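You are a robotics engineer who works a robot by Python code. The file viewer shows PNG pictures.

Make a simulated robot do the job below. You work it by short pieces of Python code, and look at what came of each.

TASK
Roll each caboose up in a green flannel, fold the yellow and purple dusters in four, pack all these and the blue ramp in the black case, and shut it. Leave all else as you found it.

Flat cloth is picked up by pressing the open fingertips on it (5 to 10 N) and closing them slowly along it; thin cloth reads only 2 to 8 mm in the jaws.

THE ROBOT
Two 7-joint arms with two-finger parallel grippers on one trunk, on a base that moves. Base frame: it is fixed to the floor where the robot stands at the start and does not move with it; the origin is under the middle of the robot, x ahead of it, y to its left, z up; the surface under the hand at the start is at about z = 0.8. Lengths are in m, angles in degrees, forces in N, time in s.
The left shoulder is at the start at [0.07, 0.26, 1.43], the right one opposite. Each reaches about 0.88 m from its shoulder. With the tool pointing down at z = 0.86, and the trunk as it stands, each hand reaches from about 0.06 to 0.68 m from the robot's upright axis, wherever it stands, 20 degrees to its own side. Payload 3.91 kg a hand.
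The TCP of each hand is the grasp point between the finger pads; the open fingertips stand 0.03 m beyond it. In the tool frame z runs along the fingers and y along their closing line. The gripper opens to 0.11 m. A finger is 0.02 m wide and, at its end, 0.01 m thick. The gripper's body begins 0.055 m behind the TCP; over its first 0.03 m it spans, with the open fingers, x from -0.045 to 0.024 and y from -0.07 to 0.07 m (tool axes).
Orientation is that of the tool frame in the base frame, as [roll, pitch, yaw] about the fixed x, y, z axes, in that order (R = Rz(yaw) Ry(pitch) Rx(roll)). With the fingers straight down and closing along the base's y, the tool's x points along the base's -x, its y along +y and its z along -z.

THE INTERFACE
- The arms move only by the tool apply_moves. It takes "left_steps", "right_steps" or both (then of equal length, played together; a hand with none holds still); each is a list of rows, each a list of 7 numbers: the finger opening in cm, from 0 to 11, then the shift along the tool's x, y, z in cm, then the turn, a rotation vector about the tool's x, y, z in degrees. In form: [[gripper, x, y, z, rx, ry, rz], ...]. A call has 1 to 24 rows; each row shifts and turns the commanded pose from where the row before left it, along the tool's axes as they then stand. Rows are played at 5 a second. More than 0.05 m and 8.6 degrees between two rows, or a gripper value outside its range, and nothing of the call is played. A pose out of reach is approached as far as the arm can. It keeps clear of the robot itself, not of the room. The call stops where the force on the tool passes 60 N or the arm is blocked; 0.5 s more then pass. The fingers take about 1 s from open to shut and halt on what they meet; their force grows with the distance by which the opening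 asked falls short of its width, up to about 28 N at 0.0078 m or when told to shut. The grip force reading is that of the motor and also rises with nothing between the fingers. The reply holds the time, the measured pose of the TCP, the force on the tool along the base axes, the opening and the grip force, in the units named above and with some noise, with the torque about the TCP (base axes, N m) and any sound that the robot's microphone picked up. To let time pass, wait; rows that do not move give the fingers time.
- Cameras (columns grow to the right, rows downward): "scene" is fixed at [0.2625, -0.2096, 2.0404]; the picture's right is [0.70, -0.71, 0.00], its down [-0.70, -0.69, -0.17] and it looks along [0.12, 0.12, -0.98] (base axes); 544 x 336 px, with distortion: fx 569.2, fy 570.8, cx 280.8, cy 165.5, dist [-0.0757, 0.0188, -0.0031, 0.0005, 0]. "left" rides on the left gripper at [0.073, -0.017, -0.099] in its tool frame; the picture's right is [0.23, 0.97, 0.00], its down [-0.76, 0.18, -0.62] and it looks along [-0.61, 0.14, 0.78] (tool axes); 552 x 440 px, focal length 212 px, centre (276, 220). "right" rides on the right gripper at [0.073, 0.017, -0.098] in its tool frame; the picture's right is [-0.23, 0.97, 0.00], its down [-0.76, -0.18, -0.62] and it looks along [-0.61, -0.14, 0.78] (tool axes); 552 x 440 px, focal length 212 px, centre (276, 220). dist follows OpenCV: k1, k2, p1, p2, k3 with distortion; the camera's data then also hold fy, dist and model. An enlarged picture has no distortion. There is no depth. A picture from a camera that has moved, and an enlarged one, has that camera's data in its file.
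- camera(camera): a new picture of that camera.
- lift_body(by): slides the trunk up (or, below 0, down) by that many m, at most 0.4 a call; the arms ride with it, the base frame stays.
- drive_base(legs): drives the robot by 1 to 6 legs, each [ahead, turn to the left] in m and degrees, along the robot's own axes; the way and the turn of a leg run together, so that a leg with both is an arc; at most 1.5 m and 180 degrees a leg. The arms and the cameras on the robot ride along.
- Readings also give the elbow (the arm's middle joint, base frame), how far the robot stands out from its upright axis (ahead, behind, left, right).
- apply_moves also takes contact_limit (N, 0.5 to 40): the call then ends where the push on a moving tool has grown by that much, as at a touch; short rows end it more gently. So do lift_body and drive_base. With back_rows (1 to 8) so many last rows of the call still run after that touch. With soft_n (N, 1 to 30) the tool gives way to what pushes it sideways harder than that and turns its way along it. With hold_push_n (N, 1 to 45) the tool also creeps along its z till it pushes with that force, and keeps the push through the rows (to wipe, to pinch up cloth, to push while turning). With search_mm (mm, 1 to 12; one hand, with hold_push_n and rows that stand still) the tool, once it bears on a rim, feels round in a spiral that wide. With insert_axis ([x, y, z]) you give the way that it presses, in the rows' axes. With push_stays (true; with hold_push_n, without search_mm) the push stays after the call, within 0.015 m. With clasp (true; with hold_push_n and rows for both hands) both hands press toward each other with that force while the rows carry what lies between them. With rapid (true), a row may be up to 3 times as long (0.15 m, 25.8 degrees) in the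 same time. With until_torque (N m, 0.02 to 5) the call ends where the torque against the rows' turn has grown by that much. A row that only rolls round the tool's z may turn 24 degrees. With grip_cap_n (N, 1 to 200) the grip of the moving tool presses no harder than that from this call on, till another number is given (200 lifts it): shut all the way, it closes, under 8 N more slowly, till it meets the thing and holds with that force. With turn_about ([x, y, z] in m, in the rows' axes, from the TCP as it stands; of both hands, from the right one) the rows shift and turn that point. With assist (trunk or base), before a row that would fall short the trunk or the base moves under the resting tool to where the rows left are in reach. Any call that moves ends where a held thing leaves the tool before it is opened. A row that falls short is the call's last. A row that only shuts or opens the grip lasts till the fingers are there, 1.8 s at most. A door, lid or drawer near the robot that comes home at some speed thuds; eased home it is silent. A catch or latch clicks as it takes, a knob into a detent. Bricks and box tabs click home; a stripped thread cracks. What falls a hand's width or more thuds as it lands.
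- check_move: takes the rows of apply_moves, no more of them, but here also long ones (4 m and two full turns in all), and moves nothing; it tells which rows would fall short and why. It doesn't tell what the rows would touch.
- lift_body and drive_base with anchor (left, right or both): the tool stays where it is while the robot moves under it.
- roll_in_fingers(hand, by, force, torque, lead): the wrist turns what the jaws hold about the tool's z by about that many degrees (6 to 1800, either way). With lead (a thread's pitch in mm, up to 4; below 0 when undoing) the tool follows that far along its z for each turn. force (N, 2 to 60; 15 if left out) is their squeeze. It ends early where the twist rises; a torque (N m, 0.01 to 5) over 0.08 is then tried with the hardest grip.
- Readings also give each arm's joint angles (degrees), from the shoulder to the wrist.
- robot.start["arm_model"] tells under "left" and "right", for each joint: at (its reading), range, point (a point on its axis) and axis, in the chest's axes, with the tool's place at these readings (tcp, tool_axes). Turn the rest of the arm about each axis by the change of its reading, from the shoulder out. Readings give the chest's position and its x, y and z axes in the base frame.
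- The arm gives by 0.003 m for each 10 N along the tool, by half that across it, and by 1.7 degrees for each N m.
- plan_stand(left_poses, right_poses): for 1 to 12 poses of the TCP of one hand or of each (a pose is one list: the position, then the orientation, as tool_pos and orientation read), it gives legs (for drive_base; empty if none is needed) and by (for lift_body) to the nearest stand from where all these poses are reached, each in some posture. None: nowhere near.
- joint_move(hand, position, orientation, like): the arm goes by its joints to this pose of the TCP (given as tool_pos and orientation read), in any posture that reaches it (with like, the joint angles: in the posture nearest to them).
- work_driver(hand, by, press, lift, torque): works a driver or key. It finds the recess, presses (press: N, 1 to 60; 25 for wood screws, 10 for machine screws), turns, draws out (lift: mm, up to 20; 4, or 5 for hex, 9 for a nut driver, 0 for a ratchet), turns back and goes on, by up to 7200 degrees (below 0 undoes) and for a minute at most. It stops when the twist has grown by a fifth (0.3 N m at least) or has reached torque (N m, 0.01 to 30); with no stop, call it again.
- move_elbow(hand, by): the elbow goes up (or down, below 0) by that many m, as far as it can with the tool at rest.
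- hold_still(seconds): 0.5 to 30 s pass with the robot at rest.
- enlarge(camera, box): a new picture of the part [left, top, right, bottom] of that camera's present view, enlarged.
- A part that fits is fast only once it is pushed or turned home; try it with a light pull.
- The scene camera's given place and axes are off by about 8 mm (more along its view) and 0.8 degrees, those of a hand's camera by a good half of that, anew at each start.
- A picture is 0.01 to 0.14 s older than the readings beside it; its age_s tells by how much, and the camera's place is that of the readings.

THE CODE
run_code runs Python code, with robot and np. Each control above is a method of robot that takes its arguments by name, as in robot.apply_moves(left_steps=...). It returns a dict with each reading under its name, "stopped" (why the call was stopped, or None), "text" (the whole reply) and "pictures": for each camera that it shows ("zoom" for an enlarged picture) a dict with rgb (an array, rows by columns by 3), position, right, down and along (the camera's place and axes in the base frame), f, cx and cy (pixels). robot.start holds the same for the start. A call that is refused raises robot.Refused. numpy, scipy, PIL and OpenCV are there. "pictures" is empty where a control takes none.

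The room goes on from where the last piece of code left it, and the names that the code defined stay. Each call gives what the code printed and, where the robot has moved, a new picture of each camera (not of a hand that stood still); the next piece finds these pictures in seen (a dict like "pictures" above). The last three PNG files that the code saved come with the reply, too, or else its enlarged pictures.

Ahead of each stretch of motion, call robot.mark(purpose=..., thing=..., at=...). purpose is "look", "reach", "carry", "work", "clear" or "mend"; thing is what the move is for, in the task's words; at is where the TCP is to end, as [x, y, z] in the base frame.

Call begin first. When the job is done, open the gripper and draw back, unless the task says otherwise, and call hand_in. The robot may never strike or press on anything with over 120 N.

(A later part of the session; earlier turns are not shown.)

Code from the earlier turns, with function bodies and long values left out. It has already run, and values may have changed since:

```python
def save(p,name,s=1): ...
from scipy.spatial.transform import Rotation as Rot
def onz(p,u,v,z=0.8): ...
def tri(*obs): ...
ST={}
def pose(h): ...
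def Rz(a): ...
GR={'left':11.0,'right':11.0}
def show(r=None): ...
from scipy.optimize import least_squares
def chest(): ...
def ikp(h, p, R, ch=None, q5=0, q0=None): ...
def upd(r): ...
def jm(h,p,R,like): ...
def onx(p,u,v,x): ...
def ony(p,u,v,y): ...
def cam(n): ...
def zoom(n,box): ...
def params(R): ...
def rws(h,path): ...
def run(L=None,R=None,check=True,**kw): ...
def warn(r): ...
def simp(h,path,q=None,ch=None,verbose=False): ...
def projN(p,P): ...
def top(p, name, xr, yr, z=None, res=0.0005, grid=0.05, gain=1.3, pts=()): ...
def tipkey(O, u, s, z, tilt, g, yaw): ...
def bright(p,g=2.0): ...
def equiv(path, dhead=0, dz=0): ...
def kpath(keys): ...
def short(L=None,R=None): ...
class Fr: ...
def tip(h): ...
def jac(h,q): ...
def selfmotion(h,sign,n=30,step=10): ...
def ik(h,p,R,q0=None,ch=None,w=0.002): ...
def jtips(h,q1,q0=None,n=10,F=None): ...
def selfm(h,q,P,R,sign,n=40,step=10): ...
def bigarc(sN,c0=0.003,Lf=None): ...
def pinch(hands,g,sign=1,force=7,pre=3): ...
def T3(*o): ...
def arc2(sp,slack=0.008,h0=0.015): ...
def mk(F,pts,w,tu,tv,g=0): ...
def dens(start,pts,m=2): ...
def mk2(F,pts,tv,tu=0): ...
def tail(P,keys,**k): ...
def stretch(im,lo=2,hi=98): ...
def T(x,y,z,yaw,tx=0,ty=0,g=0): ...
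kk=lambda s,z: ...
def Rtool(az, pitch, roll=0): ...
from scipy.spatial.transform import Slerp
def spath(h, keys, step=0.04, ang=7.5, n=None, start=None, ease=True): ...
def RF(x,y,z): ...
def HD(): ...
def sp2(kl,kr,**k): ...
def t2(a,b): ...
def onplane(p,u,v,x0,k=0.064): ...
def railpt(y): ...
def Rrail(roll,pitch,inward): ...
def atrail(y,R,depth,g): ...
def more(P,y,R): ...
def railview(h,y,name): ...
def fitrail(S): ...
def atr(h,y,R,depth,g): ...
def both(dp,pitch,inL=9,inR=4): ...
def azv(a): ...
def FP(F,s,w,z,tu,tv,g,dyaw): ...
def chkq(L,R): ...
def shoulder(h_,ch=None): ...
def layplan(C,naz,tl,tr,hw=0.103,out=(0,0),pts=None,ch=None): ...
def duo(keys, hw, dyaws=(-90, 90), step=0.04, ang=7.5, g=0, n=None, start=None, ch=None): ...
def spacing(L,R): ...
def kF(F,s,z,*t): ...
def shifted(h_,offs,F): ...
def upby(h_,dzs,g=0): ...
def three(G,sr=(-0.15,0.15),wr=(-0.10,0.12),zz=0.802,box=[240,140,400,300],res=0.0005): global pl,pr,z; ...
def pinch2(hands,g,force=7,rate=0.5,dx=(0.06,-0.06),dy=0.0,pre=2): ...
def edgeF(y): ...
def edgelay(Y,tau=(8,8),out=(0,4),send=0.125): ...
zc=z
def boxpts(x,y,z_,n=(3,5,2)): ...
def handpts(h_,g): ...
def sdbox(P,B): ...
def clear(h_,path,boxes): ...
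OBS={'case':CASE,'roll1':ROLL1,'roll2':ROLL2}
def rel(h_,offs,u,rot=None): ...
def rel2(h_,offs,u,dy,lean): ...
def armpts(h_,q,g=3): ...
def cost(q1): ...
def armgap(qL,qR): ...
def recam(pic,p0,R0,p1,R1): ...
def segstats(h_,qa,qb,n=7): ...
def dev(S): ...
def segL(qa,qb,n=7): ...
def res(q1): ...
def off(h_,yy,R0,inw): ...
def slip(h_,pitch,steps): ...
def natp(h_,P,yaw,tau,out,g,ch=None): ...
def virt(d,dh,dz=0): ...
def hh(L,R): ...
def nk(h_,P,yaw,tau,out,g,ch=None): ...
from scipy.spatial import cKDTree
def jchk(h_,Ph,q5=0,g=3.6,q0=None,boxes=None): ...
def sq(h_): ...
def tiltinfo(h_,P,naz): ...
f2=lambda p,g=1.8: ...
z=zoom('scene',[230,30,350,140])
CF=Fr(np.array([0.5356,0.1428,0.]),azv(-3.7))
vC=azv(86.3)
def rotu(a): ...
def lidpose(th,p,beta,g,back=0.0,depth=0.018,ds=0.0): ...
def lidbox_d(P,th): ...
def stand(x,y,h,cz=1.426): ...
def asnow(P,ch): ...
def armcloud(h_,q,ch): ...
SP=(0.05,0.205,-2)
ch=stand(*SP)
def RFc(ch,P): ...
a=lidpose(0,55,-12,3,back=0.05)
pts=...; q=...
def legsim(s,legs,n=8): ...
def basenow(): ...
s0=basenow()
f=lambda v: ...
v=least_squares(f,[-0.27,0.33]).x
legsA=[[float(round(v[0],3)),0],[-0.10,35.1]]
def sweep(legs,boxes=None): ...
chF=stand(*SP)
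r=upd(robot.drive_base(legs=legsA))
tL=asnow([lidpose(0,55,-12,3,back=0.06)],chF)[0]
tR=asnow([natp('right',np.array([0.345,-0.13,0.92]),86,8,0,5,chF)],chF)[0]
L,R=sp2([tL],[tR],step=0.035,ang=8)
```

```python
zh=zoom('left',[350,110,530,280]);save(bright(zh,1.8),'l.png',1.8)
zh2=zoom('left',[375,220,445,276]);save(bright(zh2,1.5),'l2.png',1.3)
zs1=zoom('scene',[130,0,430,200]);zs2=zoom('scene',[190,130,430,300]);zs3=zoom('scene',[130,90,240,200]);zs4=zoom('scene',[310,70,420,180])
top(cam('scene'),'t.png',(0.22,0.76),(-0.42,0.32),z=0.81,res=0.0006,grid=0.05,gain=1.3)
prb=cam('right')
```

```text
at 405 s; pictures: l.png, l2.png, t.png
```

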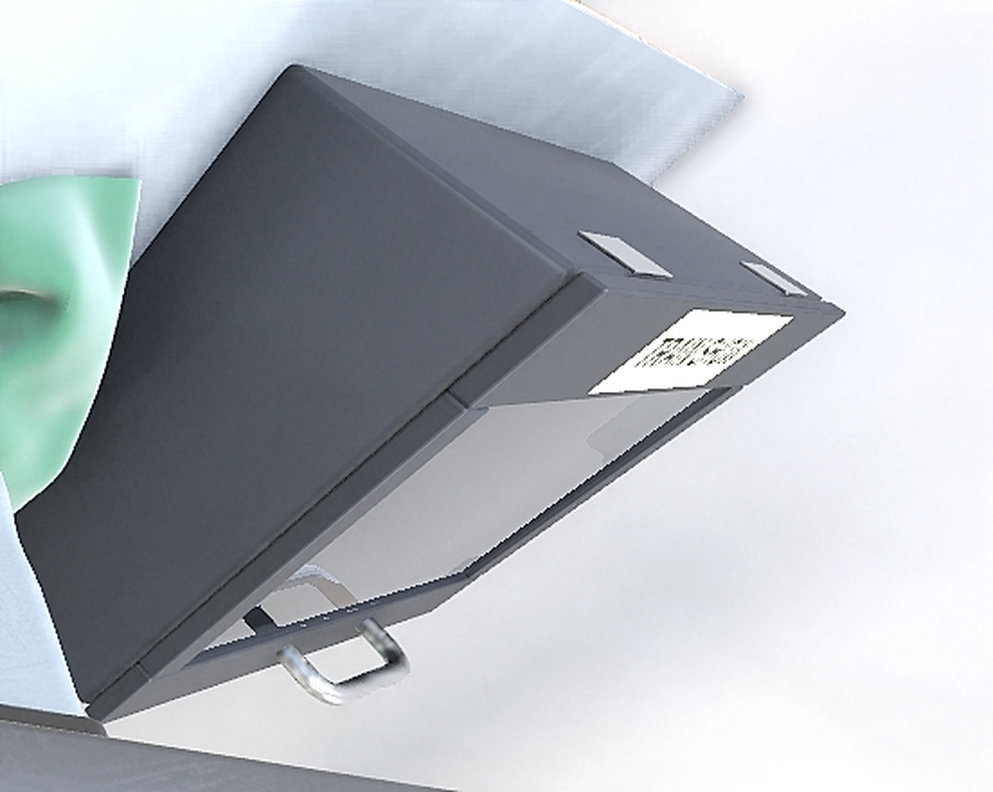

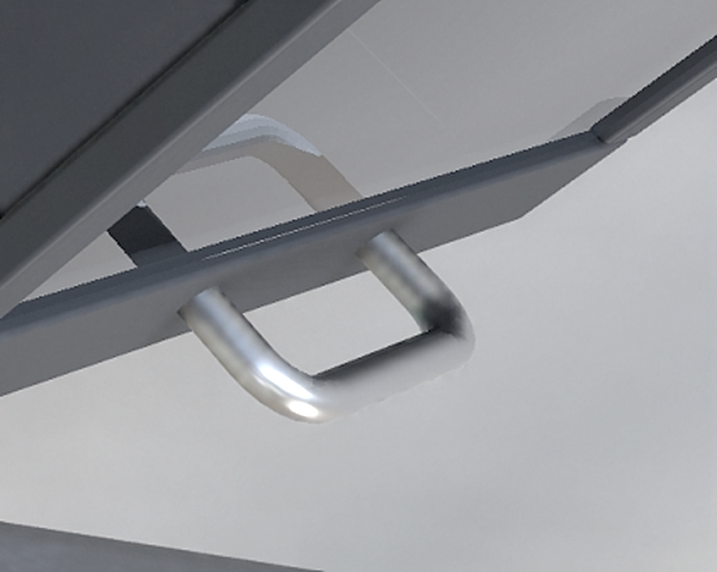

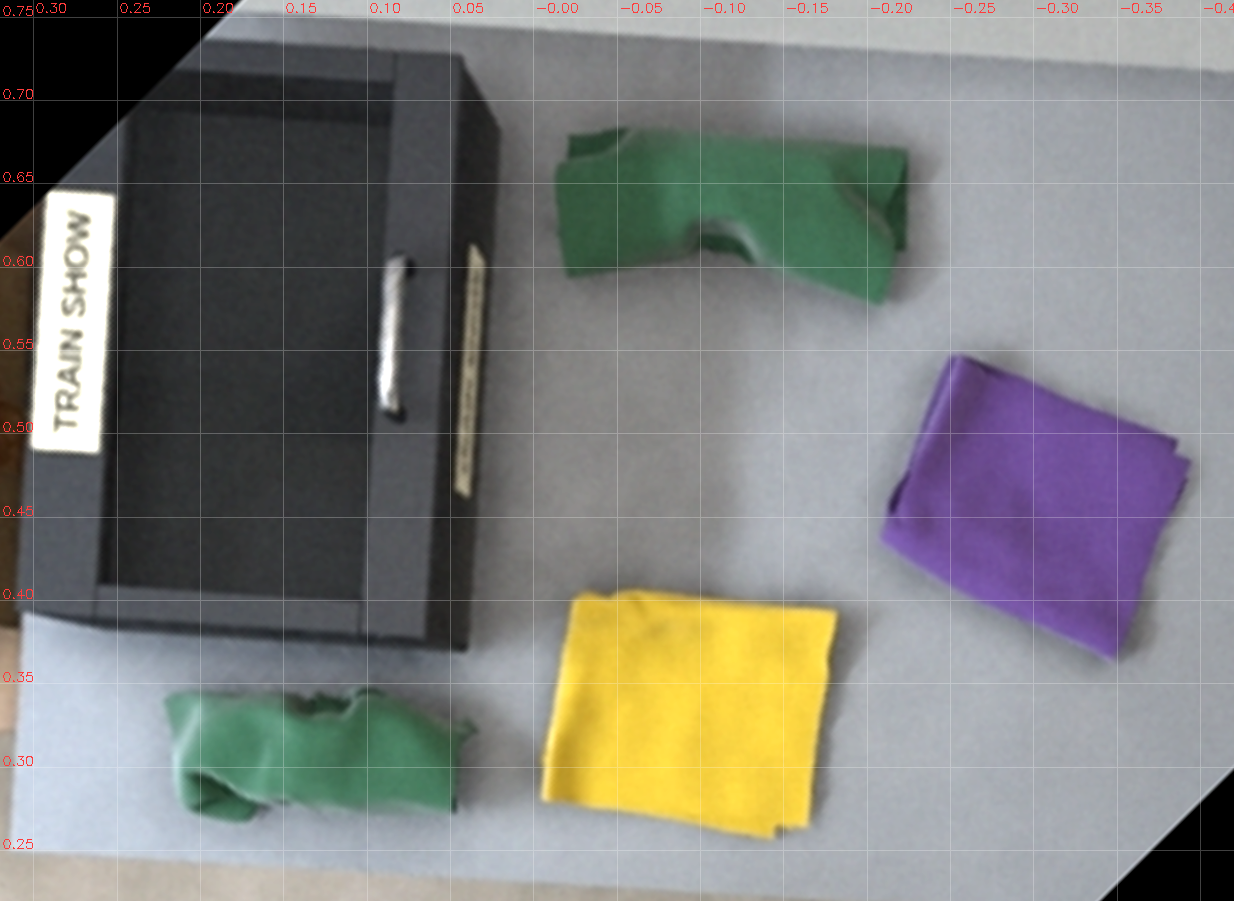

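```python
k=1.8;k2=1.3
print('BL top',tri((zh,607/k,289/k),(zc,162/k,236/k)))
print('FL top',tri((zh,103/k,724/k),(zc,406/k,502/k)))
print('foot near',tri((zh2,200/k2,300/k2),(z,338/k,393/k)))
print('foot far',tri((zh2,380/k2,245/k2),(z,503/k,257/k)))
print('bend near',tri((zh2,300/k2,398/k2),(z,347/k,360/k)))
print('bend far',tri((zh2,445/k2,347/k2),(z,490/k,238/k)))
for nm,p_,u,v in(('lid underside BL',zh,583/k,272/k),('lid top BL',zh,607/k,289/k),('bottom BL',zh,295/k,65/k),('lid underside FL',zh,86/k,712/k)):
    o,d=np.array(p_['position']),None
    P1=onx(p_,u,v,0.383 if 'BL' in nm else 0.369);print(nm,P1.round(4),CF.loc(P1))
print('bar mid',[ony(zh2,378/k2,375/k2,yy).round(4) for yy in(0.050,0.052,0.054)])
```

```text
BL top (array([0.3832, 0.2648, 0.916 ]), [0.002, 0.002])
FL top (array([0.3735, 0.043 , 0.9157]), [0.0017, 0.0017])
foot near (array([0.4907, 0.0564, 0.9161]), [0.0022, 0.0022])
foot far (array([0.572 , 0.0506, 0.9166]), [0.0028, 0.0028])
bend near (array([0.4963, 0.0562, 0.9421]), [0.0014, 0.0014])
bend far (array([0.5654, 0.051 , 0.9433]), [0.0005, 0.0005])
lid underside BL [0.383  0.2667 0.9097] [-0.1603  0.1138  0.9097]
lid top BL [0.383  0.2667 0.917 ] [-0.1603  0.1138  0.917 ]
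bottom BL [0.383  0.2675 0.8018] [-0.1603  0.1146  0.8018]
lid underside FL [0.369  0.0455 0.9094] [-0.16   -0.1078  0.9094]
bar mid [array([0.5387, 0.05  , 0.943 ]), array([0.5352, 0.052 , 0.9434]), array([0.5317, 0.054 , 0.9438])]
at 405 s; pictures: none, as the robot has not moved
```

```python
LID=dict(hinge=CF.P(0,0.114,0.9075),bar=np.array([0.531,0.0533,0.943]))
tR=asnow([natp('right',np.array([0.335,-0.125,0.90]),86,12,0,5,chF)],chF)[0]
R=spath('right',[tR],step=0.04,ang=8)
robot.mark(purpose='reach',thing='yellow duster',at=[0.335,-0.092,0.84])
r=run(R=R)
tL=asnow([lidpose(0,55,-12,3,back=0.06)],chF)[0]
q1,JP=jchk('left',tL,q5=15,g=3)
robot.mark(purpose='reach',thing='black case',at=[float(x) for x in lidpose(0,55,-12,3)[0]])
try:
    r=jm('left',tL[0],tL[1],q1);show(r)
except robot.Refused as e: print('refused',e)
```

```text
right 9 rows; err 0.0 elbow [-0.35 -0.13  1.06] [-0.19 -0.08  1.07] j5pt y -0.07 j5 11.0 21.0 j6 -93.0 end q [ -23.    5.    1.  128.   21.  -93. -107.]
check: every row is in reach
  !! stops so far: 1
left [0.1088, 0.2532, 0.9301] [151.0, 8.9, 91.7] F [0.5, 0.9, -0.2] w 0.0312 gf 0.1 el [-0.085, 0.569, 1.09] q [22.0, 18.9, -68.8, 107.7, -12.8, -80.6, -1.7]
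right [-0.0089, -0.1045, 0.9297] [-168.3, -2.5, -92.3] F [0.1, 0.3, 0.9] w 0.0492 gf 0.1 el [-0.35, -0.068, 1.067] q [-23.3, 2.8, 2.9, 127.9, 17.8, -93.2, -106.4]
t 407.5 base [-0.2989, 0.2105, 0.3] chest [-0.3006, 0.2125, 1.4261] out [0.45, 0.28, 0.42, 0.41]
[  33.   -2.  -80.   95.   15.  -86. -109.] 0.0 0.0 elbow [-0.023  0.43   1.112]
[0.269, 0.263, 0.25, 0.233, 0.214, 0.194, 0.176, 0.159, 0.143, 0.129, 0.116, 0.104, 0.095]
left {'case': (0.21, 9), 'roll1': (0.453, 12), 'roll2': (0.136, 4), 'yellow': (0.219, 11), 'purple': (0.414, 13), 'wall': 0.505, 'minz': 0.8917}
  !! stops so far: 1
left [0.142, 0.0953, 1.006] [165.7, -34.3, 6.8] F [0.4, 0.7, -0.1] w 0.0312 gf 0.1 el [-0.021, 0.432, 1.114] q [33.2, -1.8, -79.6, 95.5, 9.6, -86.4, -104.9]
right [-0.0088, -0.1037, 0.9297] [-168.4, -2.5, -92.4] F [-0.1, 0.2, 0.5] w 0.0492 gf 0.0 el [-0.35, -0.068, 1.067] q [-23.3, 2.9, 2.7, 127.8, 17.5, -93.2, -105.9]
t 410.0 base [-0.2989, 0.2105, 0.3] chest [-0.3007, 0.2129, 1.4263] out [0.47, 0.28, 0.32, 0.41]
at 410 s; pictures: scene, right, left
```

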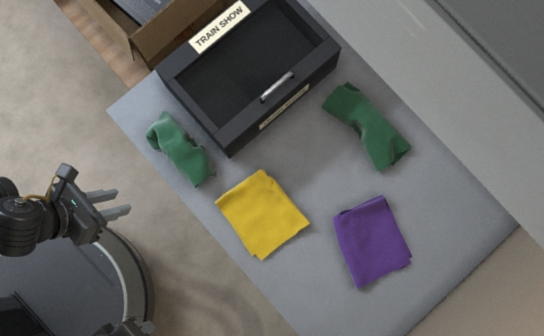

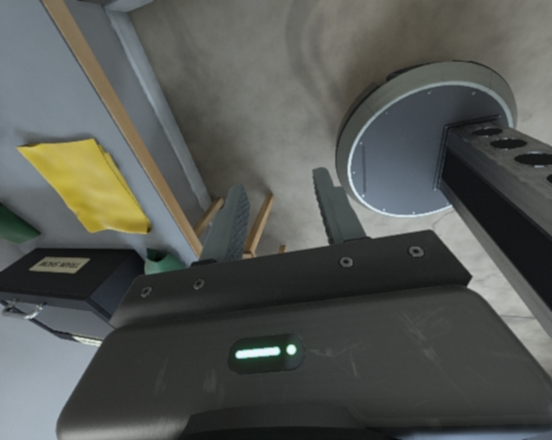

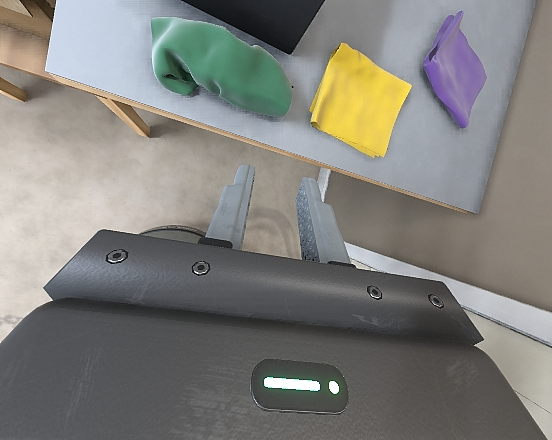

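```python
pl=cam('left');leg=onz(pl,148,136,0.0);print('leg',leg.round(3),np.linalg.norm(leg[:2]-SP[:2]),onz(pl,26,98,0).round(3))
s0=basenow();f=lambda v:np.array(legsim(s0,[(v[0],v[1])])[-1])-SP
legs=[[0.347,-2.0]];print(np.round(legsim(s0,legs)[-1],3));sweep(legs)
if np.linalg.norm(leg[:2]-SP[:2])>0.33:
    r=upd(robot.drive_base(legs=legs));show(r);print(r.get('stopped'))
    zl=zoom('left',[170,40,400,240]);save(bright(zl,1.3),'l.png',1.5)
```

```text
leg [0.366 0.404 0.   ] 0.3728585234772319 [0.4   0.818 0.   ]
[ 0.048  0.206 -1.7  ]
left {'case': (0.057, 6), 'roll1': (0.175, 8), 'roll2': (0.125, 3), 'yellow': (0.183, 3), 'purple': (0.298, 7), 'wall': 0.501, 'minz': 0.9714}
  elbow [0.02 0.42 1.11] [0.33 0.43 1.11] end tcp [0.485 0.076 1.006]
right {'case': (0.136, 8), 'roll1': (0.225, 8), 'roll2': (0.154, 8), 'yellow': (0.084, 8), 'purple': (0.131, 8), 'wall': 0.276, 'minz': 0.8933}
  elbow [-0.31 -0.07  1.07] [-0.01 -0.07  1.07] end tcp [ 0.327 -0.118  0.93 ]
end [ 0.048  0.206 -1.7  ]
  !! stops so far: 1
left [0.4875, 0.0735, 1.0042] [165.6, -34.0, 4.7] F [0.4, 0.7, 0.3] w 0.0312 gf 0.0 el [0.334, 0.416, 1.1129] q [33.1, -1.8, -79.5, 95.4, 9.6, -86.3, -104.9]
right [0.3289, -0.1196, 0.9287] [-168.6, -2.5, -94.5] F [0.4, -0.1, 0.7] w 0.0492 gf 0.0 el [-0.014, -0.072, 1.067] q [-23.3, 3.0, 2.7, 127.8, 17.5, -93.2, -105.8]
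t 412.1 base [0.0488, 0.209, -2.1] chest [0.0505, 0.2074, 1.4263] out [0.47, 0.28, 0.32, 0.41]
None
at 412 s; pictures: scene, right, left, l.png
```

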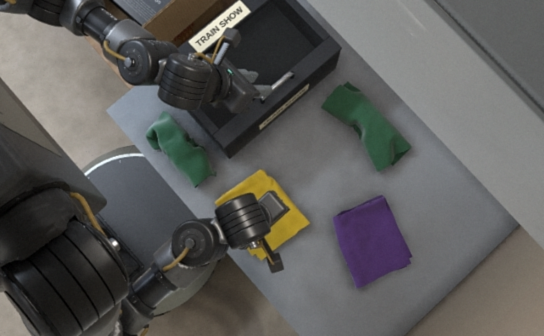

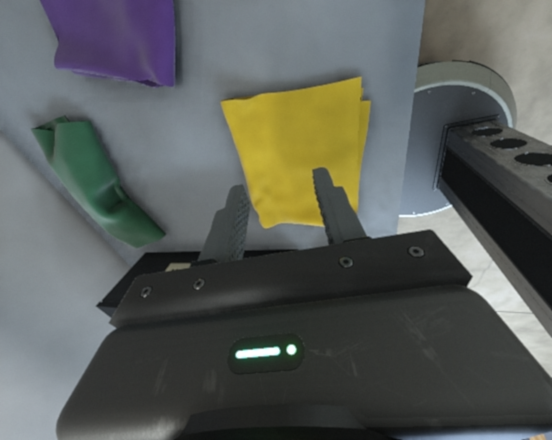

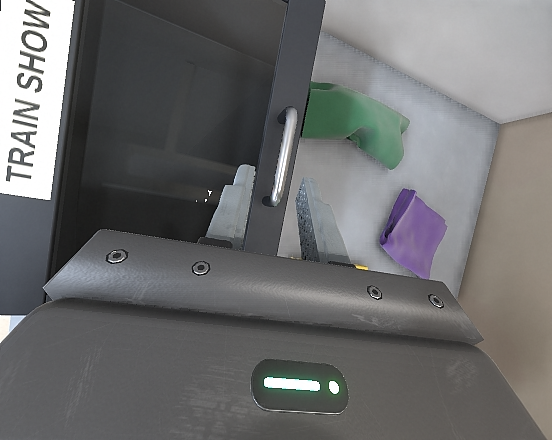

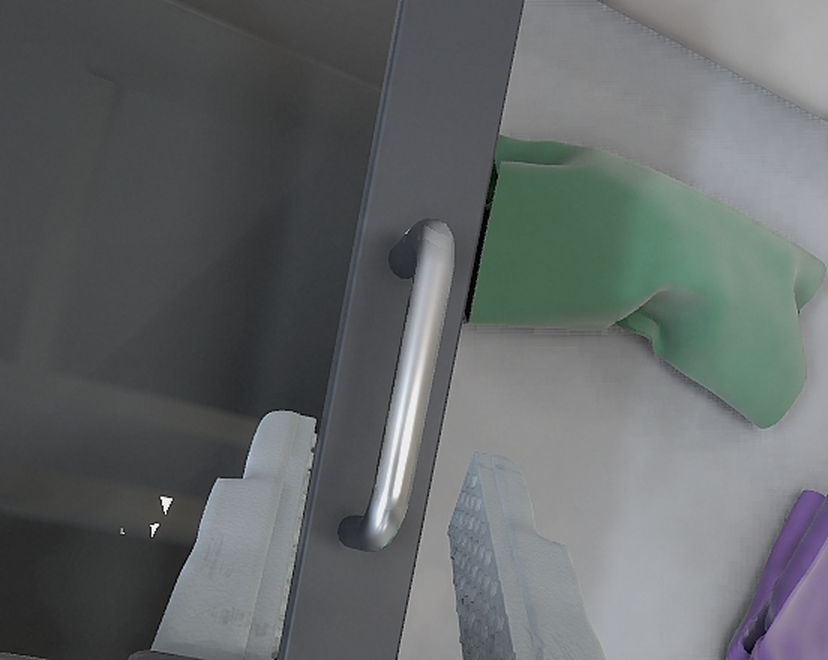

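```python
k=1.5
for nm,u,v in(('far',433,262),('mid',412,380),('near',390,500)):
    print(nm,onz(zl,u/k,v/k,0.943).round(4),CF.loc(onz(zl,u/k,v/k,0.943)))
print('feet',tri((zl,407/k,260/k),(zh2,380/1.3,245/1.3)),tri((zl,355/k,532/k),(zh2,200/1.3,300/1.3)))
print(CF.loc(LID['bar']))
PP=50
def arc(t0,t1,n,g=0,ease=True):
    w=np.ones(n)
    if ease and n>3:w[0]=.5;w[-1]=.5
    return [lidpose(t,PP,-12+22*t/105,g) for t in t0+(t1-t0)*np.cumsum(w)/w.sum()]
A=spath('left',[lidpose(0,PP+1,-12,2.8,back=0.03),lidpose(0,PP,-12,2.8)],step=0.02)
full=A+arc(0,110,16)
simp('left',full,verbose=True);clear('left',A,OBS);print(chkq(full,None))
```

```text
far [0.5632 0.0521 0.943 ] [ 0.0334 -0.0887  0.943 ]
mid [0.5328 0.0537 0.943 ] [ 0.003  -0.0891  0.943 ]
near [0.5013 0.0554 0.943 ] [-0.0286 -0.0894  0.943 ]
feet (array([0.5727, 0.052 , 0.9176]), [0.0011, 0.0011]) (array([0.4924, 0.0568, 0.9168]), [0.0009, 0.0009])
[ 0.0012 -0.0896  0.943 ]
1 [0.491 0.07  0.997] [  34.   -2.  -82.   94.   11.  -85. -103.] 0.0 el [0.34 0.41 1.12] j5pt [0.37 0.18 1.13]
2 [0.498 0.065 0.985] [  36.   -2.  -86.   90.   13.  -82. -101.] 0.0 el [0.35 0.41 1.12] j5pt [0.37 0.18 1.12]
3 [0.506 0.061 0.973] [  37.   -3.  -87.   86.   14.  -79. -100.] 0.0 el [0.35 0.41 1.13] j5pt [0.37 0.17 1.1 ]
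4 [0.515 0.058 0.962] [  37.   -4.  -87.   83.   13.  -76. -100.] 0.0 el [0.35 0.4  1.13] j5pt [0.38 0.17 1.1 ]
5 [0.52  0.057 0.956] [  37.   -4.  -87.   81.   13.  -74. -100.] 0.0 el [0.35 0.4  1.13] j5pt [0.38 0.17 1.09]
6 [0.52  0.06  0.969] [  36.   -3.  -86.   85.   13.  -74. -100.] 0.0 el [0.35 0.41 1.12] j5pt [0.38 0.18 1.1 ]
7 [0.52  0.069 0.994] [ 35.   1. -82.  92.  13. -73. -99.] 0.0 el [0.35 0.43 1.12] j5pt [0.38 0.2  1.11]
8 [0.521 0.082 1.018] [ 33.   4. -77.  98.  11. -71. -99.] 0.0 el [0.34 0.46 1.11] j5pt [0.38 0.23 1.13]
9 [0.522 0.097 1.039] [ 30.   7. -71. 104.   6. -68. -97.] 0.0 el [0.33 0.48 1.1 ] j5pt [0.38 0.25 1.14]
10 [0.523 0.115 1.059] [ 26.  10. -64. 109.  -1. -65. -93.] 0.0 el [0.31 0.5  1.09] j5pt [0.39 0.28 1.15]
11 [0.525 0.135 1.076] [ 24.  13. -58. 113. -10. -61. -85.] 0.0 el [0.3  0.52 1.09] j5pt [0.39 0.32 1.16]
12 [0.526 0.157 1.091] [ 24.  17. -54. 117. -16. -56. -77.] 0.0 el [0.29 0.55 1.09] j5pt [0.4  0.35 1.16]
13 [0.528 0.181 1.102] [ 23.  22. -52. 119. -18. -49. -71.] 0.0 el [0.29 0.58 1.1 ] j5pt [0.4  0.38 1.17]
14 [0.529 0.206 1.111] [ 21.  26. -49. 121. -18. -41. -67.] 0.0 el [0.28 0.61 1.11] j5pt [0.4  0.42 1.17]
15 [0.531 0.233 1.116] [ 19.  30. -47. 121. -17. -33. -64.] 0.0 el [0.26 0.63 1.11] j5pt [0.39 0.45 1.16]
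16 [0.533 0.259 1.118] [ 16.  34. -44. 121. -15. -24. -61.] 0.0 el [0.24 0.66 1.12] j5pt [0.39 0.48 1.15]
17 [0.534 0.286 1.116] [ 13.  37. -41. 119. -13. -14. -59.] 0.0 el [0.23 0.68 1.13] j5pt [0.39 0.5  1.14]
18 [0.536 0.312 1.111] [ 10.  40. -39. 116. -10.  -4. -57.] 0.0 el [0.21 0.69 1.13] j5pt [0.38 0.53 1.13]
19 [0.538 0.338 1.103] [  7.  41. -37. 112.  -8.   6. -54.] 0.0 el [0.2  0.7  1.13] j5pt [0.38 0.55 1.11]
20 [0.539 0.362 1.091] [  4.  41. -35. 107.  -6.  16. -51.] 0.0 el [0.18 0.7  1.13] j5pt [0.37 0.57 1.09]
21 [0.54  0.374 1.085] [  3.  41. -34. 104.  -6.  21. -50.] 0.0 el [0.18 0.7  1.13] j5pt [0.37 0.58 1.08]
left 21 rows; err 0.0 elbow [0.18 0.4  1.09] [0.35 0.7  1.13] j5pt y 0.17 j5 -18.0 14.0 j6 -85.0 end q [  3.  41. -34. 104.  -6.  21. -50.]
left {'case': (0.009, 5), 'roll1': (0.111, 5), 'roll2': (0.158, 5), 'yellow': (0.174, 5), 'purple': (0.257, 5), 'wall': 0.483, 'minz': 0.9228}
every row is in reach
at 412 s; pictures: scene
```

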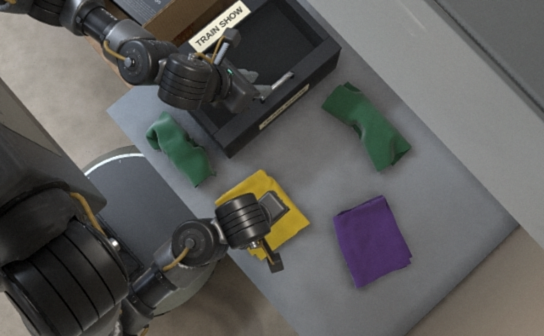

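```python
LID['bar']=np.array([0.5315,0.0537,0.943])
A=spath('left',[lidpose(0,PP+1,-12,2.8,back=0.03),lidpose(0,PP,-12,2.8)],step=0.02)
A+= [lidpose(0,PP,-12,0)]
robot.mark(purpose='reach',thing='black case',at=A[-1][0].tolist())
r=run(L=A)
zl=zoom('left',[190,60,390,260]);save(bright(zl,1.3),'l.png',1.3)
```

```text
left 6 rows; err 0.0 elbow [0.34 0.4  1.12] [0.35 0.41 1.13] j5pt y 0.17 j5 11.0 13.0 j6 -85.0 end q [  37.   -4.  -87.   81.   13.  -74. -100.]
check: every row is in reach
  !! stops so far: 1
left [0.5171, 0.056, 0.9581] [164.3, -39.3, 6.3] F [-0.7, -3.5, 0.6] w 0.0096 gf 27.7 el [0.349, 0.4, 1.128] q [37.0, -4.2, -87.8, 81.1, 12.4, -74.3, -98.5]
right [0.326, -0.1199, 0.9295] [-168.4, -2.5, -94.5] F [0.1, 0.1, 0.5] w 0.0492 gf 0.0 el [-0.014, -0.072, 1.067] q [-23.4, 3.0, 2.7, 127.8, 17.5, -93.1, -105.9]
t 414.2 base [0.0485, 0.209, -2.1] chest [0.0463, 0.207, 1.4264] out [0.5, 0.28, 0.32, 0.41]
at 414 s; pictures: scene, left, l.png
```

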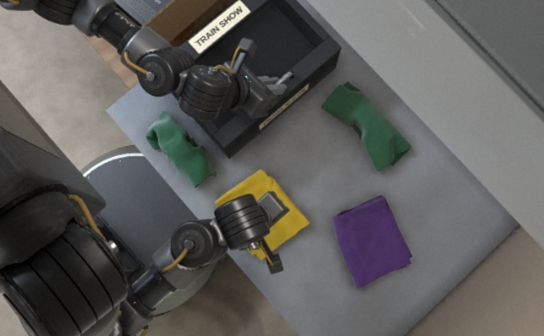

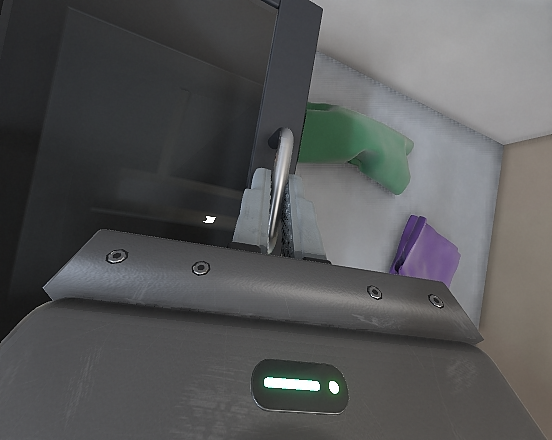

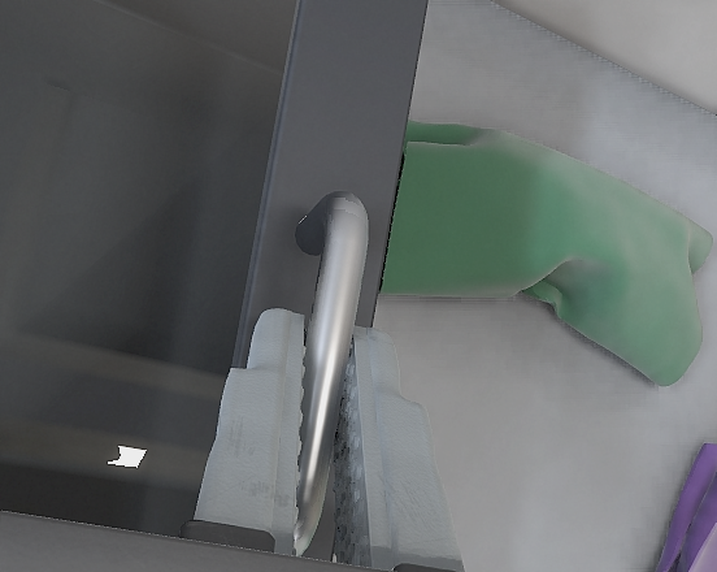

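```python
p,R_=pose('left');LID['bar']=p+0.018*R_[:,2];print(LID['bar'])
P=arc(0,7,4,ease=False)
robot.mark(purpose='work',thing='black case',at=lidpose(100,PP,9,0)[0].tolist())
r=run(L=P,contact_limit=12);print(r.get('stopped'));print([l for l in r['text'].split('\n') if 'sound' in l or 'moment' in l or 'hear' in l])
z=zoom('scene',[200,10,360,170]);save(bright(z,2.0),'s.png',1.5)
```

```text
[0.5285 0.0524 0.9447]
left 4 rows; err 0.0 elbow [0.35 0.4  1.12] [0.35 0.42 1.13] j5pt y 0.17 j5 12.0 12.0 j6 -74.0 end q [ 36.  -1. -84.  88.  12. -74. -98.]
check: every row is in reach
  !! stops so far: 1
  !! stopped in row 4 (left hand): the force on the tool changed by as much as was asked; the commanded pose now lies on the row's line, as far along as the tool got
STOPPED: stopped in row 4 (left hand): the force on the tool changed by as much as was asked; the commanded pose now lies on the row's line, as far along as the tool got
left [0.5193, 0.0603, 0.9662] [160.6, -38.0, 9.0] F [1.3, -0.7, -8.4] w 0.0096 gf 27.6 el [0.347, 0.411, 1.124] q [36.2, -2.5, -85.4, 84.2, 11.7, -73.4, -97.9]
right [0.3271, -0.1203, 0.9291] [-168.4, -2.5, -94.5] F [0.0, 0.3, 0.8] w 0.0492 gf 0.1 el [-0.014, -0.072, 1.067] q [-23.4, 3.0, 2.7, 127.8, 17.5, -93.1, -105.9]
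t 415.7 base [0.0486, 0.209, -2.1] chest [0.0478, 0.2065, 1.4263] out [0.5, 0.28, 0.32, 0.41]
stopped in row 4 (left hand): the force on the tool changed by as much as was asked; the commanded pose now lies on the row's line, as far along as the tool got
['left_moment: [-0.03, 0.44, 0.03]', 'right_moment: [-0.04, 0.03, -0.01]']
at 416 s; pictures: scene, left, s.png
```

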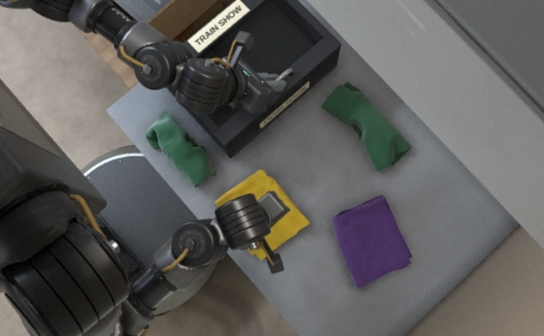

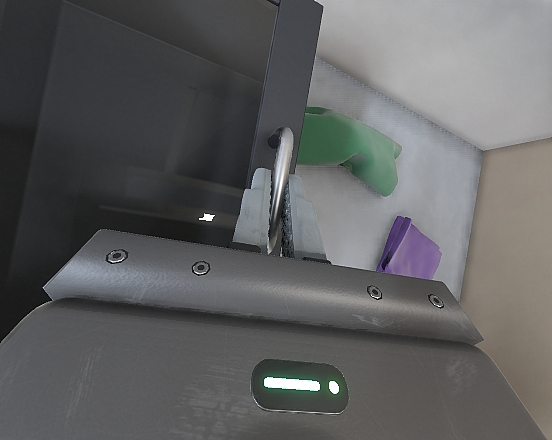

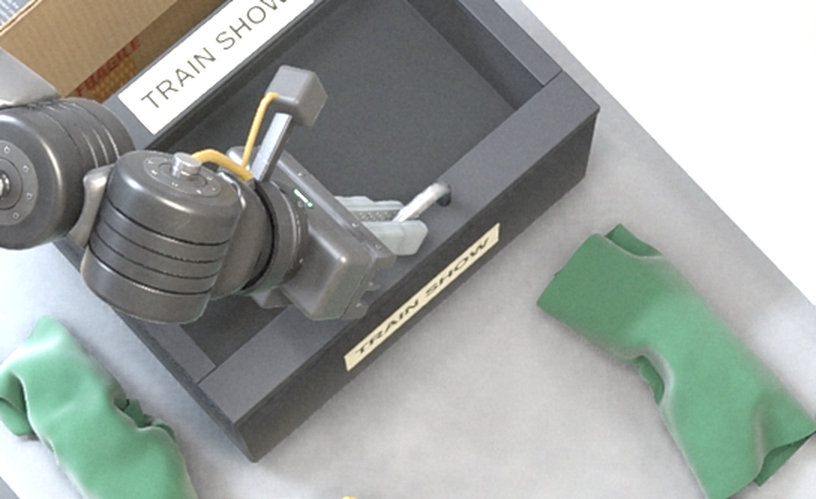

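```python
zr=zoom('right',[80,220,280,330]);save(bright(zr,2.2),'r.png',1.8)
z=zoom('scene',[230,30,350,140]);save(bright(z,2.2),'c1.png',1.8)
z2=zoom('scene',[200,115,260,165]);save(bright(z2,2.2),'c2.png',1.5)
```

```text
at 416 s; pictures: r.png, c1.png, c2.png
```

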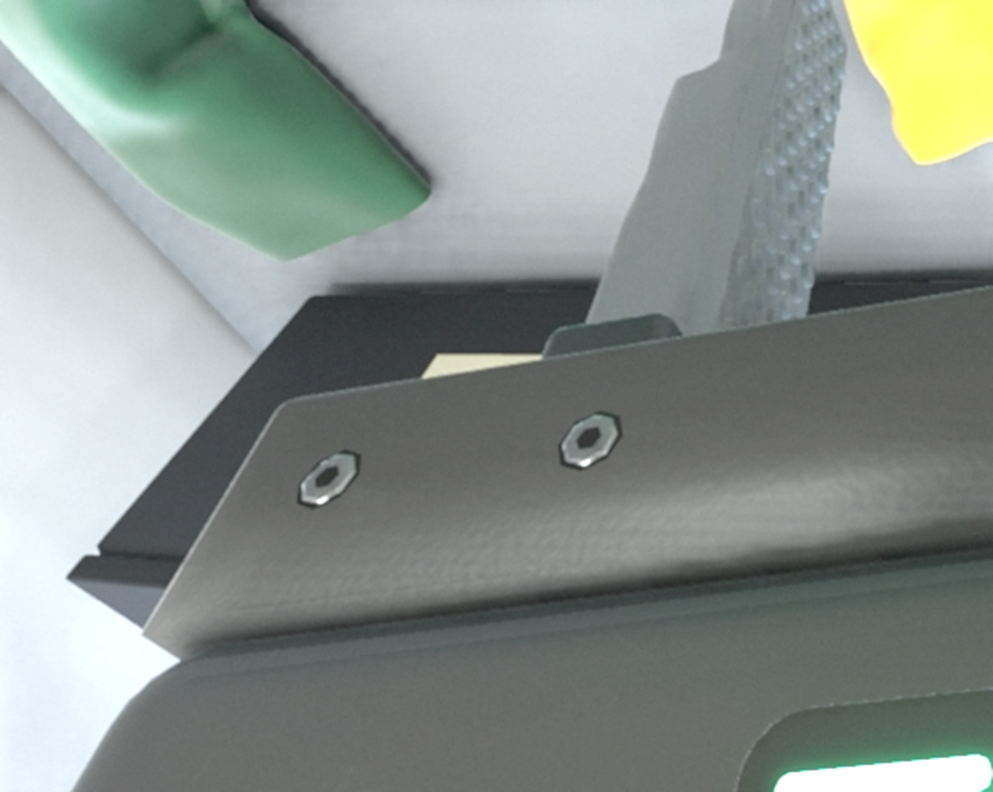

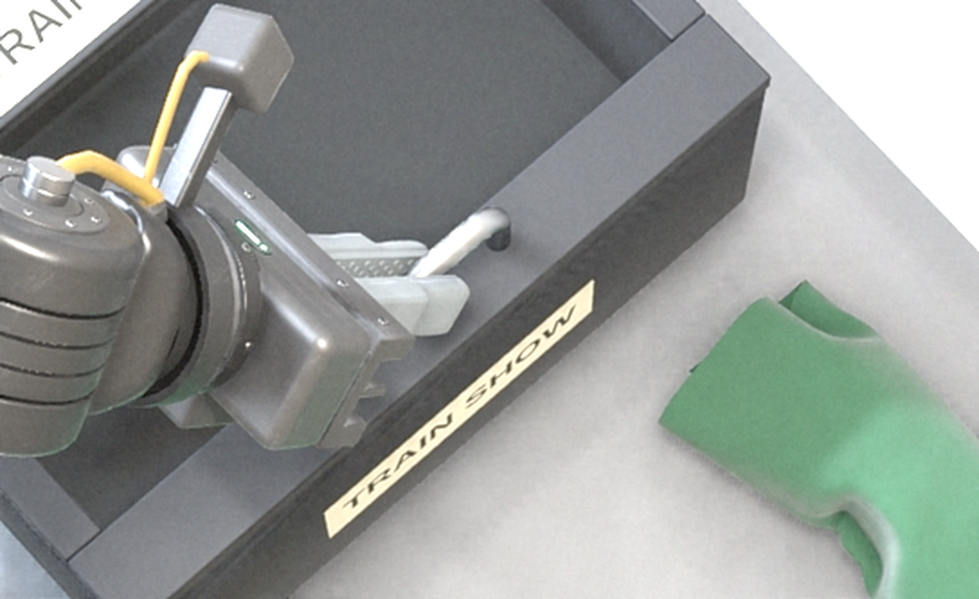

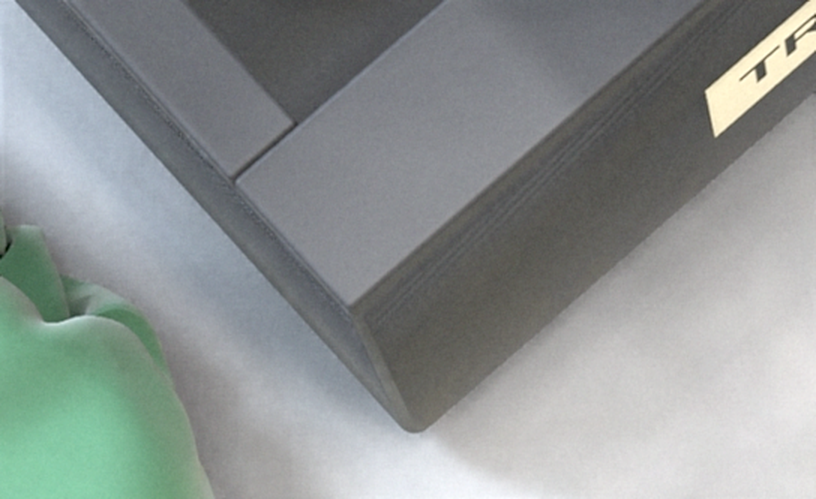

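```python
BOX=(CF.P(0,0.002,0.8535),-3.7,np.array([0.158,0.111,0.0545]));CASE=(CF.P(0,0.001,0.8575),-3.7,np.array([0.160,0.113,0.0585]));OBS['case']=CASE
pL0,RL0,_=lidpose(0,PP,-12,0);HL=np.vstack([pL0+handpts('left',1)@RL0.T,(lambda a:a[0]+handpts('left',1)@a[1].T)(lidpose(10,PP,-10,0))])
def wallpose(az_,pit,roll,s=0.008,zc=0.855,gap=0.0,g=0):
    R=Rtool(az_,-pit,roll);hp=handpts('right',g)@R.T;tp=hp[np.argmax(hp@vC)]
    return (CF.P(s,-0.109-gap,zc)-tp,R,g)
for az_ in(50,65,80):
  for pit in(30,42):
    for roll in(0,90,-90):
        a=wallpose(az_,pit,roll);q,e,ea,pts=ikp('right',a[0],a[1],q5=0)
        P=a[0]+handpts('right',0)@a[1].T;nb=P[handpts('right',0)[:,2]<-0.05]
        t=robot.check_move(right_steps=rws('right',[a]))['text']
        print(az_,pit,roll,q.round(),'e',round(e,3),'el',pts[3].round(2),'L',round(cKDTree(HL).query(P)[0].min(),3),'case',sdbox(nb,CASE).min().round(3),'r1',sdbox(P,OBS['roll1']).min().round(3),'minz',P[:,2].min().round(3),t[:40])
```

```text
50 30 0 [  23.   41.  -73.   81.   -0.    5. -140.] e 0.0 el [ 0.23 -0.28  1.15] L 0.036 case 0.014 r1 0.051 minz 0.837 every row is in reach
50 30 90 [ 24.  41. -73.  81.  -0.   5. -50.] e 0.0 el [ 0.23 -0.28  1.15] L 0.021 case 0.026 r1 0.046 minz 0.83 right hand would fall short: row 1 (row 
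50 30 -90 [ 24.  41. -73.  81.  -0.   5. 130.] e 0.0 el [ 0.23 -0.28  1.15] L 0.028 case 0.025 r1 0.046 minz 0.83 right hand would fall short: row 1 (row 
50 42 0 [  40.   43.  -94.   88.   -0.   -9. -126.] e 0.0 el [ 0.29 -0.29  1.19] L 0.019 case 0.007 r1 0.051 minz 0.839 every row is in reach
50 42 90 [ 35.  26. -90.  51.  -0.  11. -40.] e 0.0 el [ 0.31 -0.2   1.14] L 0.06 case -0.003 r1 -0.016 minz 0.74 right hand would fall short: row 1 (row 
50 42 -90 [ 41.  43. -95.  88.  -0.  -9. 144.] e 0.0 el [ 0.29 -0.29  1.2 ] L 0.009 case 0.024 r1 0.046 minz 0.843 right hand would fall short: row 1 (row 
65 30 0 [  38.   40.  -92.   72.   -0.   21. -136.] e 0.0 el [ 0.29 -0.28  1.18] L 0.051 case 0.037 r1 0.02 minz 0.837 right hand would fall short: row 1 (row 
65 30 90 [ 39.  40. -93.  72.  -0.  21. -46.] e 0.0 el [ 0.3  -0.28  1.18] L 0.033 case 0.038 r1 0.028 minz 0.83 right hand would fall short: row 1 (row 
65 30 -90 [ 39.  40. -93.  72.  -0.  21. 134.] e 0.0 el [ 0.3  -0.28  1.18] L 0.034 case 0.045 r1 0.042 minz 0.83 right hand would fall short: row 1 (row 
65 42 0 [  52.   40. -110.   80.   -0.    7. -126.] e 0.0 el [ 0.34 -0.28  1.23] L 0.031 case 0.026 r1 0.032 minz 0.839 right hand would fall short: row 1 (row 
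65 42 90 [  52.   40. -111.   80.   -0.    7.  -36.] e 0.0 el [ 0.34 -0.28  1.23] L 0.012 case 0.032 r1 0.044 minz 0.843 right hand would fall short: row 1 (row 
65 42 -90 [  53.   40. -111.   80.   -0.    7.  144.] e 0.0 el [ 0.34 -0.28  1.23] L 0.017 case 0.037 r1 0.044 minz 0.843 right hand would fall short: row 1 (row 
80 30 0 [  34.  -18.   75.   60.    0. -104.   44.] e 0.0 el [0.32 0.02 1.12] L 0.062 case 0.057 r1 0.003 minz 0.837 right hand would fall short: row 1 (row 
80 30 90 [  49.   34. -107.   60.   -0.   37.  -45.] e 0.0 el [ 0.34 -0.25  1.2 ] L 0.04 case 0.049 r1 0.028 minz 0.83 right hand would fall short: row 1 (row 
80 30 -90 [  34.  -18.   75.   60.   -0. -104.  -45.] e 0.0 el [0.33 0.02 1.12] L 0.041 case 0.051 r1 0.012 minz 0.83 right hand would fall short: row 1 (row 
80 42 0 [  29.  -22.   62.   71.    0. -101.   52.] e 0.0 el [0.3  0.05 1.12] L 0.043 case 0.044 r1 0.025 minz 0.839 right hand would fall short: row 1 (row 
80 42 90 [  60.   34. -122.   71.   -0.   23.  -38.] e 0.0 el [ 0.38 -0.26  1.25] L 0.02 case 0.039 r1 0.035 minz 0.843 right hand would fall short: row 1 (row 
80 42 -90 [  29.  -22.   62.   71.   -0. -101.  -38.] e 0.0 el [0.3  0.05 1.12] L 0.023 case 0.041 r1 0.016 minz 0.843 every row is in reach
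at 416 s; pictures: scene
```

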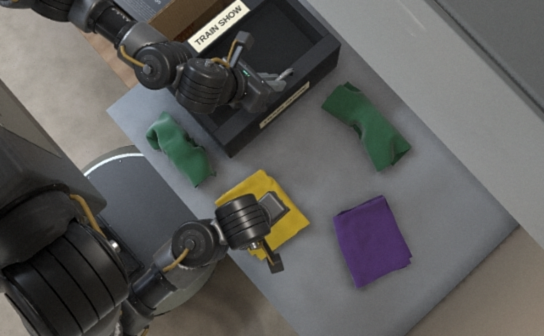

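```python
pR,RR=pose('right');print(params(RR))
for az_,pit,roll,s_ in((55,32,0,0.005),(60,35,0,0.0),(55,32,90,0.005),(60,30,90,0.005),(60,35,45,0.005),(65,32,60,0.0)):
    a=wallpose(az_,pit,roll,s=s_,gap=0.012);b=wallpose(az_,pit,roll,s=s_,gap=0.0)
    mid=(a[0]+np.array([-0.045,-0.065,0.04]),Slerp([0,1],Rot.from_matrix([RR,a[1]]))(0.75).as_matrix(),0)
    P=spath('right',[mid,a],step=0.035,ang=8)+[b]
    print('---',az_,pit,roll,np.round(params(a[1])))
    simp('right',P);Pp=b[0]+handpts('right',0)@b[1].T;nb=Pp[handpts('right',0)[:,2]<-0.05]
    print('L',round(min(cKDTree(HL).query(x+handpts('right',g)@B.T)[0].min() for x,B,g in P),3),'case',sdbox(nb,CASE).min().round(3),'r1',sdbox(Pp,OBS['roll1']).min().round(3),chkq(None,P)[:160])
```

```text
(np.float64(85.75398062027176), np.float64(11.374411240441049), np.float64(-3.3685500584653694))
--- 55 32 0 [-125.   33.   48.]
right 22 rows; err 0.0033 elbow [-0.01 -0.21  1.05] [0.17 0.05 1.09] j5pt y -0.21 j5 -60.0 39.0 j6 -91.0 end q [   6.   24.  -18.   76.  -46.   -4. -172.]
L 0.035 case 0.02 r1 0.046 right hand would fall short: row 4, 5, 6, 7, 8, 9, 10, 11, 12, 13, 14, 15, 16, 17, 18, 19, 20, 21 (row 4: the arm would meet the robot's body; short by 0.011 m 
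--- 60 35 0 [-120.   28.   48.]
right 23 rows; err 0.0073 elbow [-0.01 -0.22  1.05] [0.19 0.08 1.09] j5pt y -0.22 j5 -66.0 42.0 j6 -91.0 end q [  10.   25.  -20.   75.  -51.   -6. -172.]
L 0.035 case 0.025 r1 0.041 right hand would fall short: row 4, 5, 6, 7, 8, 9, 10, 11, 12, 13, 14, 15, 16, 17, 18, 19, 20, 21, 22 (row 4: the arm would meet the robot's body; short by 0.01
--- 55 32 90 [145.  33.  48.]
right 13 rows; err 0.0325 elbow [ 0.   -0.03  1.06] [0.39 0.08 1.19] j5pt y -0.11 j5 -84.0 50.0 j6 -109.0 end q [  34.  -19.  106.   64.  -84.  -93. -155.]
L 0.023 case 0.029 r1 0.046 right hand would fall short: row 3, 4, 5, 6, 7, 8, 9, 10, 11, 12 (row 3: the arm would meet the robot's body; short by 0.018 m and 6.0 degrees; another posture 
--- 60 30 90 [150.  30.  52.]
right 13 rows; err 0.0271 elbow [ 0.   -0.03  1.06] [0.39 0.08 1.19] j5pt y -0.12 j5 -84.0 48.0 j6 -113.0 end q [  35.  -16.  106.   57.  -84.  -96. -156.]
L 0.031 case 0.034 r1 0.034 right hand would fall short: row 3, 4, 5, 6, 7, 8, 9, 10, 11, 12 (row 3: the arm would meet the robot's body; short by 0.019 m and 7.0 degrees; another posture 
--- 60 35 45 [-165.   28.   48.]
right 17 rows; err 0.031 elbow [-0.01 -0.14  1.05] [0.18 0.08 1.07] j5pt y -0.23 j5 -73.0 55.0 j6 -91.0 end q [   7.   10.   10.   70.  -70.  -24. -144.]
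L 0.031 case 0.02 r1 0.048 right hand would fall short: row 3, 4, 5, 6, 7, 8, 9, 10, 11, 12, 13, 14, 15, 16 (row 3: the arm would meet the robot's body; short by 0.013 m and 8.0 degrees; 
--- 65 32 60 [-175.   25.   53.]
right 16 rows; err 0.035 elbow [-0.   -0.04  1.06] [0.37 0.08 1.17] j5pt y -0.16 j5 -84.0 51.0 j6 -104.0 end q [  27.  -10.   78.   49.  -84.  -79. -172.]
L 0.028 case 0.028 r1 0.037 right hand would fall short: row 3, 4, 5, 6, 7, 8, 9, 10, 11, 12, 13, 14, 15 (row 3: the arm would meet the robot's body; short by 0.014 m and 7.0 degrees; anot
at 416 s; pictures: scene
```

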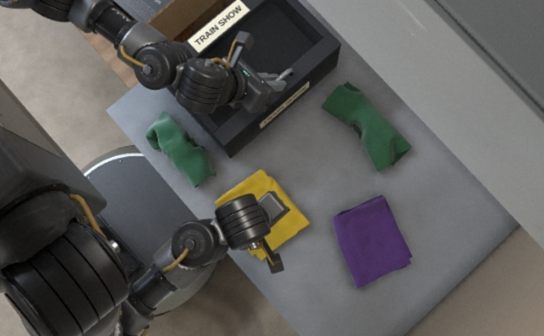

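```python
for az_,pit,roll,s_,q5 in((58,30,30,0.004,-25),(58,30,60,0.004,-25),(58,28,90,0.004,-25),(58,30,15,0.004,-20),(54,26,30,0.004,-25)):
    a=wallpose(az_,pit,roll,s=s_-0.012,gap=0.04,zc=0.868);b=wallpose(az_,pit,roll,s=s_,gap=0.0)
    print('---',az_,pit,roll)
    q1,JP=jchk('right',a,q5=q5,g=4.9,q0=[15,32,-50,76,q5,0,-150+roll])
    Pp=b[0]+handpts('right',0)@b[1].T;nb=Pp[handpts('right',0)[:,2]<-0.05]
    print('final: L',round(cKDTree(HL).query(Pp)[0].min(),3),'case',sdbox(nb,CASE).min().round(3),'r1',sdbox(Pp,OBS['roll1']).min().round(3),'minz',Pp[:,2].min().round(3))
    print(robot.check_move(right_steps=rws('right',[b]))['text'][:330])
```

```text
--- 58 30 30
[  14.   41.  -48.   80.  -25.   12. -125.] 0.0 0.0 elbow [ 0.192 -0.291  1.14 ]
[0.095, 0.065, 0.038, 0.019, 0.004, 0.008, 0.009, 0.002, 0.014, 0.015, 0.025, 0.035, 0.056]
right {'case': (-0.013, 10), 'roll1': (0.029, 11), 'roll2': (0.111, 12), 'yellow': (0.069, 13), 'purple': (0.068, 13), 'wall': 0.242, 'minz': 0.8347}
final: L 0.036 case 0.024 r1 0.045 minz 0.822
right hand would fall short: row 1 (row 1: the arm would meet the robot's body; short by 0.206 m and 108.0 degrees; another posture of the arm reaches the last pose; with assist the robot looks for a place from which the rows are in reach)
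--- 58 30 60
[ 16.  42. -49.  80. -25.  12. -93.] 0.0 0.0 elbow [ 0.203 -0.294  1.145]
[0.095, 0.065, 0.041, 0.023, 0.005, 0.007, 0.007, 0.007, 0.004, 0.013, 0.023, 0.033, 0.054]
right {'case': (-0.012, 11), 'roll1': (0.027, 11), 'roll2': (0.137, 4), 'yellow': (0.063, 13), 'purple': (0.078, 13), 'wall': 0.242, 'minz': 0.837}
final: L 0.033 case 0.021 r1 0.043 minz 0.824
right hand would fall short: row 1 (row 1: the arm would meet the robot's body; short by 0.211 m and 86.0 degrees; another posture of the arm reaches the last pose; with assist the robot looks for a place from which the rows are in reach)
--- 58 28 90
[ 14.  41. -48.  78. -25.  15. -66.] 0.0 0.0 elbow [ 0.197 -0.289  1.139]
[0.095, 0.068, 0.048, 0.03, 0.014, 0.01, 0.004, 0.007, 0.009, 0.011, 0.018, 0.029, 0.048]
right {'case': (-0.007, 10), 'roll1': (0.028, 10), 'roll2': (0.128, 5), 'yellow': (0.037, 13), 'purple': (0.076, 13), 'wall': 0.237, 'minz': 0.8322}
final: L 0.031 case 0.033 r1 0.035 minz 0.826
right hand would fall short: row 1 (row 1: the arm would meet the robot's body; short by 0.206 m and 68.0 degrees; another posture of the arm reaches the last pose; with assist the robot looks for a place from which the rows are in reach)
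--- 58 30 15
[  17.   43.  -55.   80.  -20.   13. -137.] 0.0 0.0 elbow [ 0.204 -0.298  1.15 ]
[0.095, 0.061, 0.031, 0.016, 0.004, 0.006, 0.003, 0.004, 0.01, 0.012, 0.017, 0.042, 0.068]
right {'case': (-0.021, 10), 'roll1': (0.029, 11), 'roll2': (0.107, 12), 'yellow': (0.065, 13), 'purple': (0.078, 13), 'wall': 0.241, 'minz': 0.8413}
final: L 0.042 case 0.023 r1 0.046 minz 0.834
right hand would fall short: row 1 (row 1: the arm would meet the robot's body; short by 0.213 m and 122.0 degrees; another posture of the arm reaches the last pose; with assist the robot looks for a place from which the rows are in reach)
--- 54 26 30
[   8.   38.  -39.   79.  -25.   13. -129.] 0.0 0.0 elbow [ 0.168 -0.275  1.122]
[0.095, 0.069, 0.047, 0.025, 0.006, 0.014, 0.007, 0.014, 0.016, 0.026, 0.03, 0.042, 0.059]
right {'case': (0.001, 11), 'roll1': (0.029, 11), 'roll2': (0.103, 13), 'yellow': (0.06, 13), 'purple': (0.057, 13), 'wall': 0.244, 'minz': 0.827}
final: L 0.041 case 0.022 r1 0.049 minz 0.814
right hand would fall short: row 1 (row 1: the arm would meet the robot's body; short by 0.213 m and 110.0 degrees; another posture of the arm reaches the last pose; with assist the robot looks for a place from which the rows are in reach)
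at 416 s; pictures: scene
```

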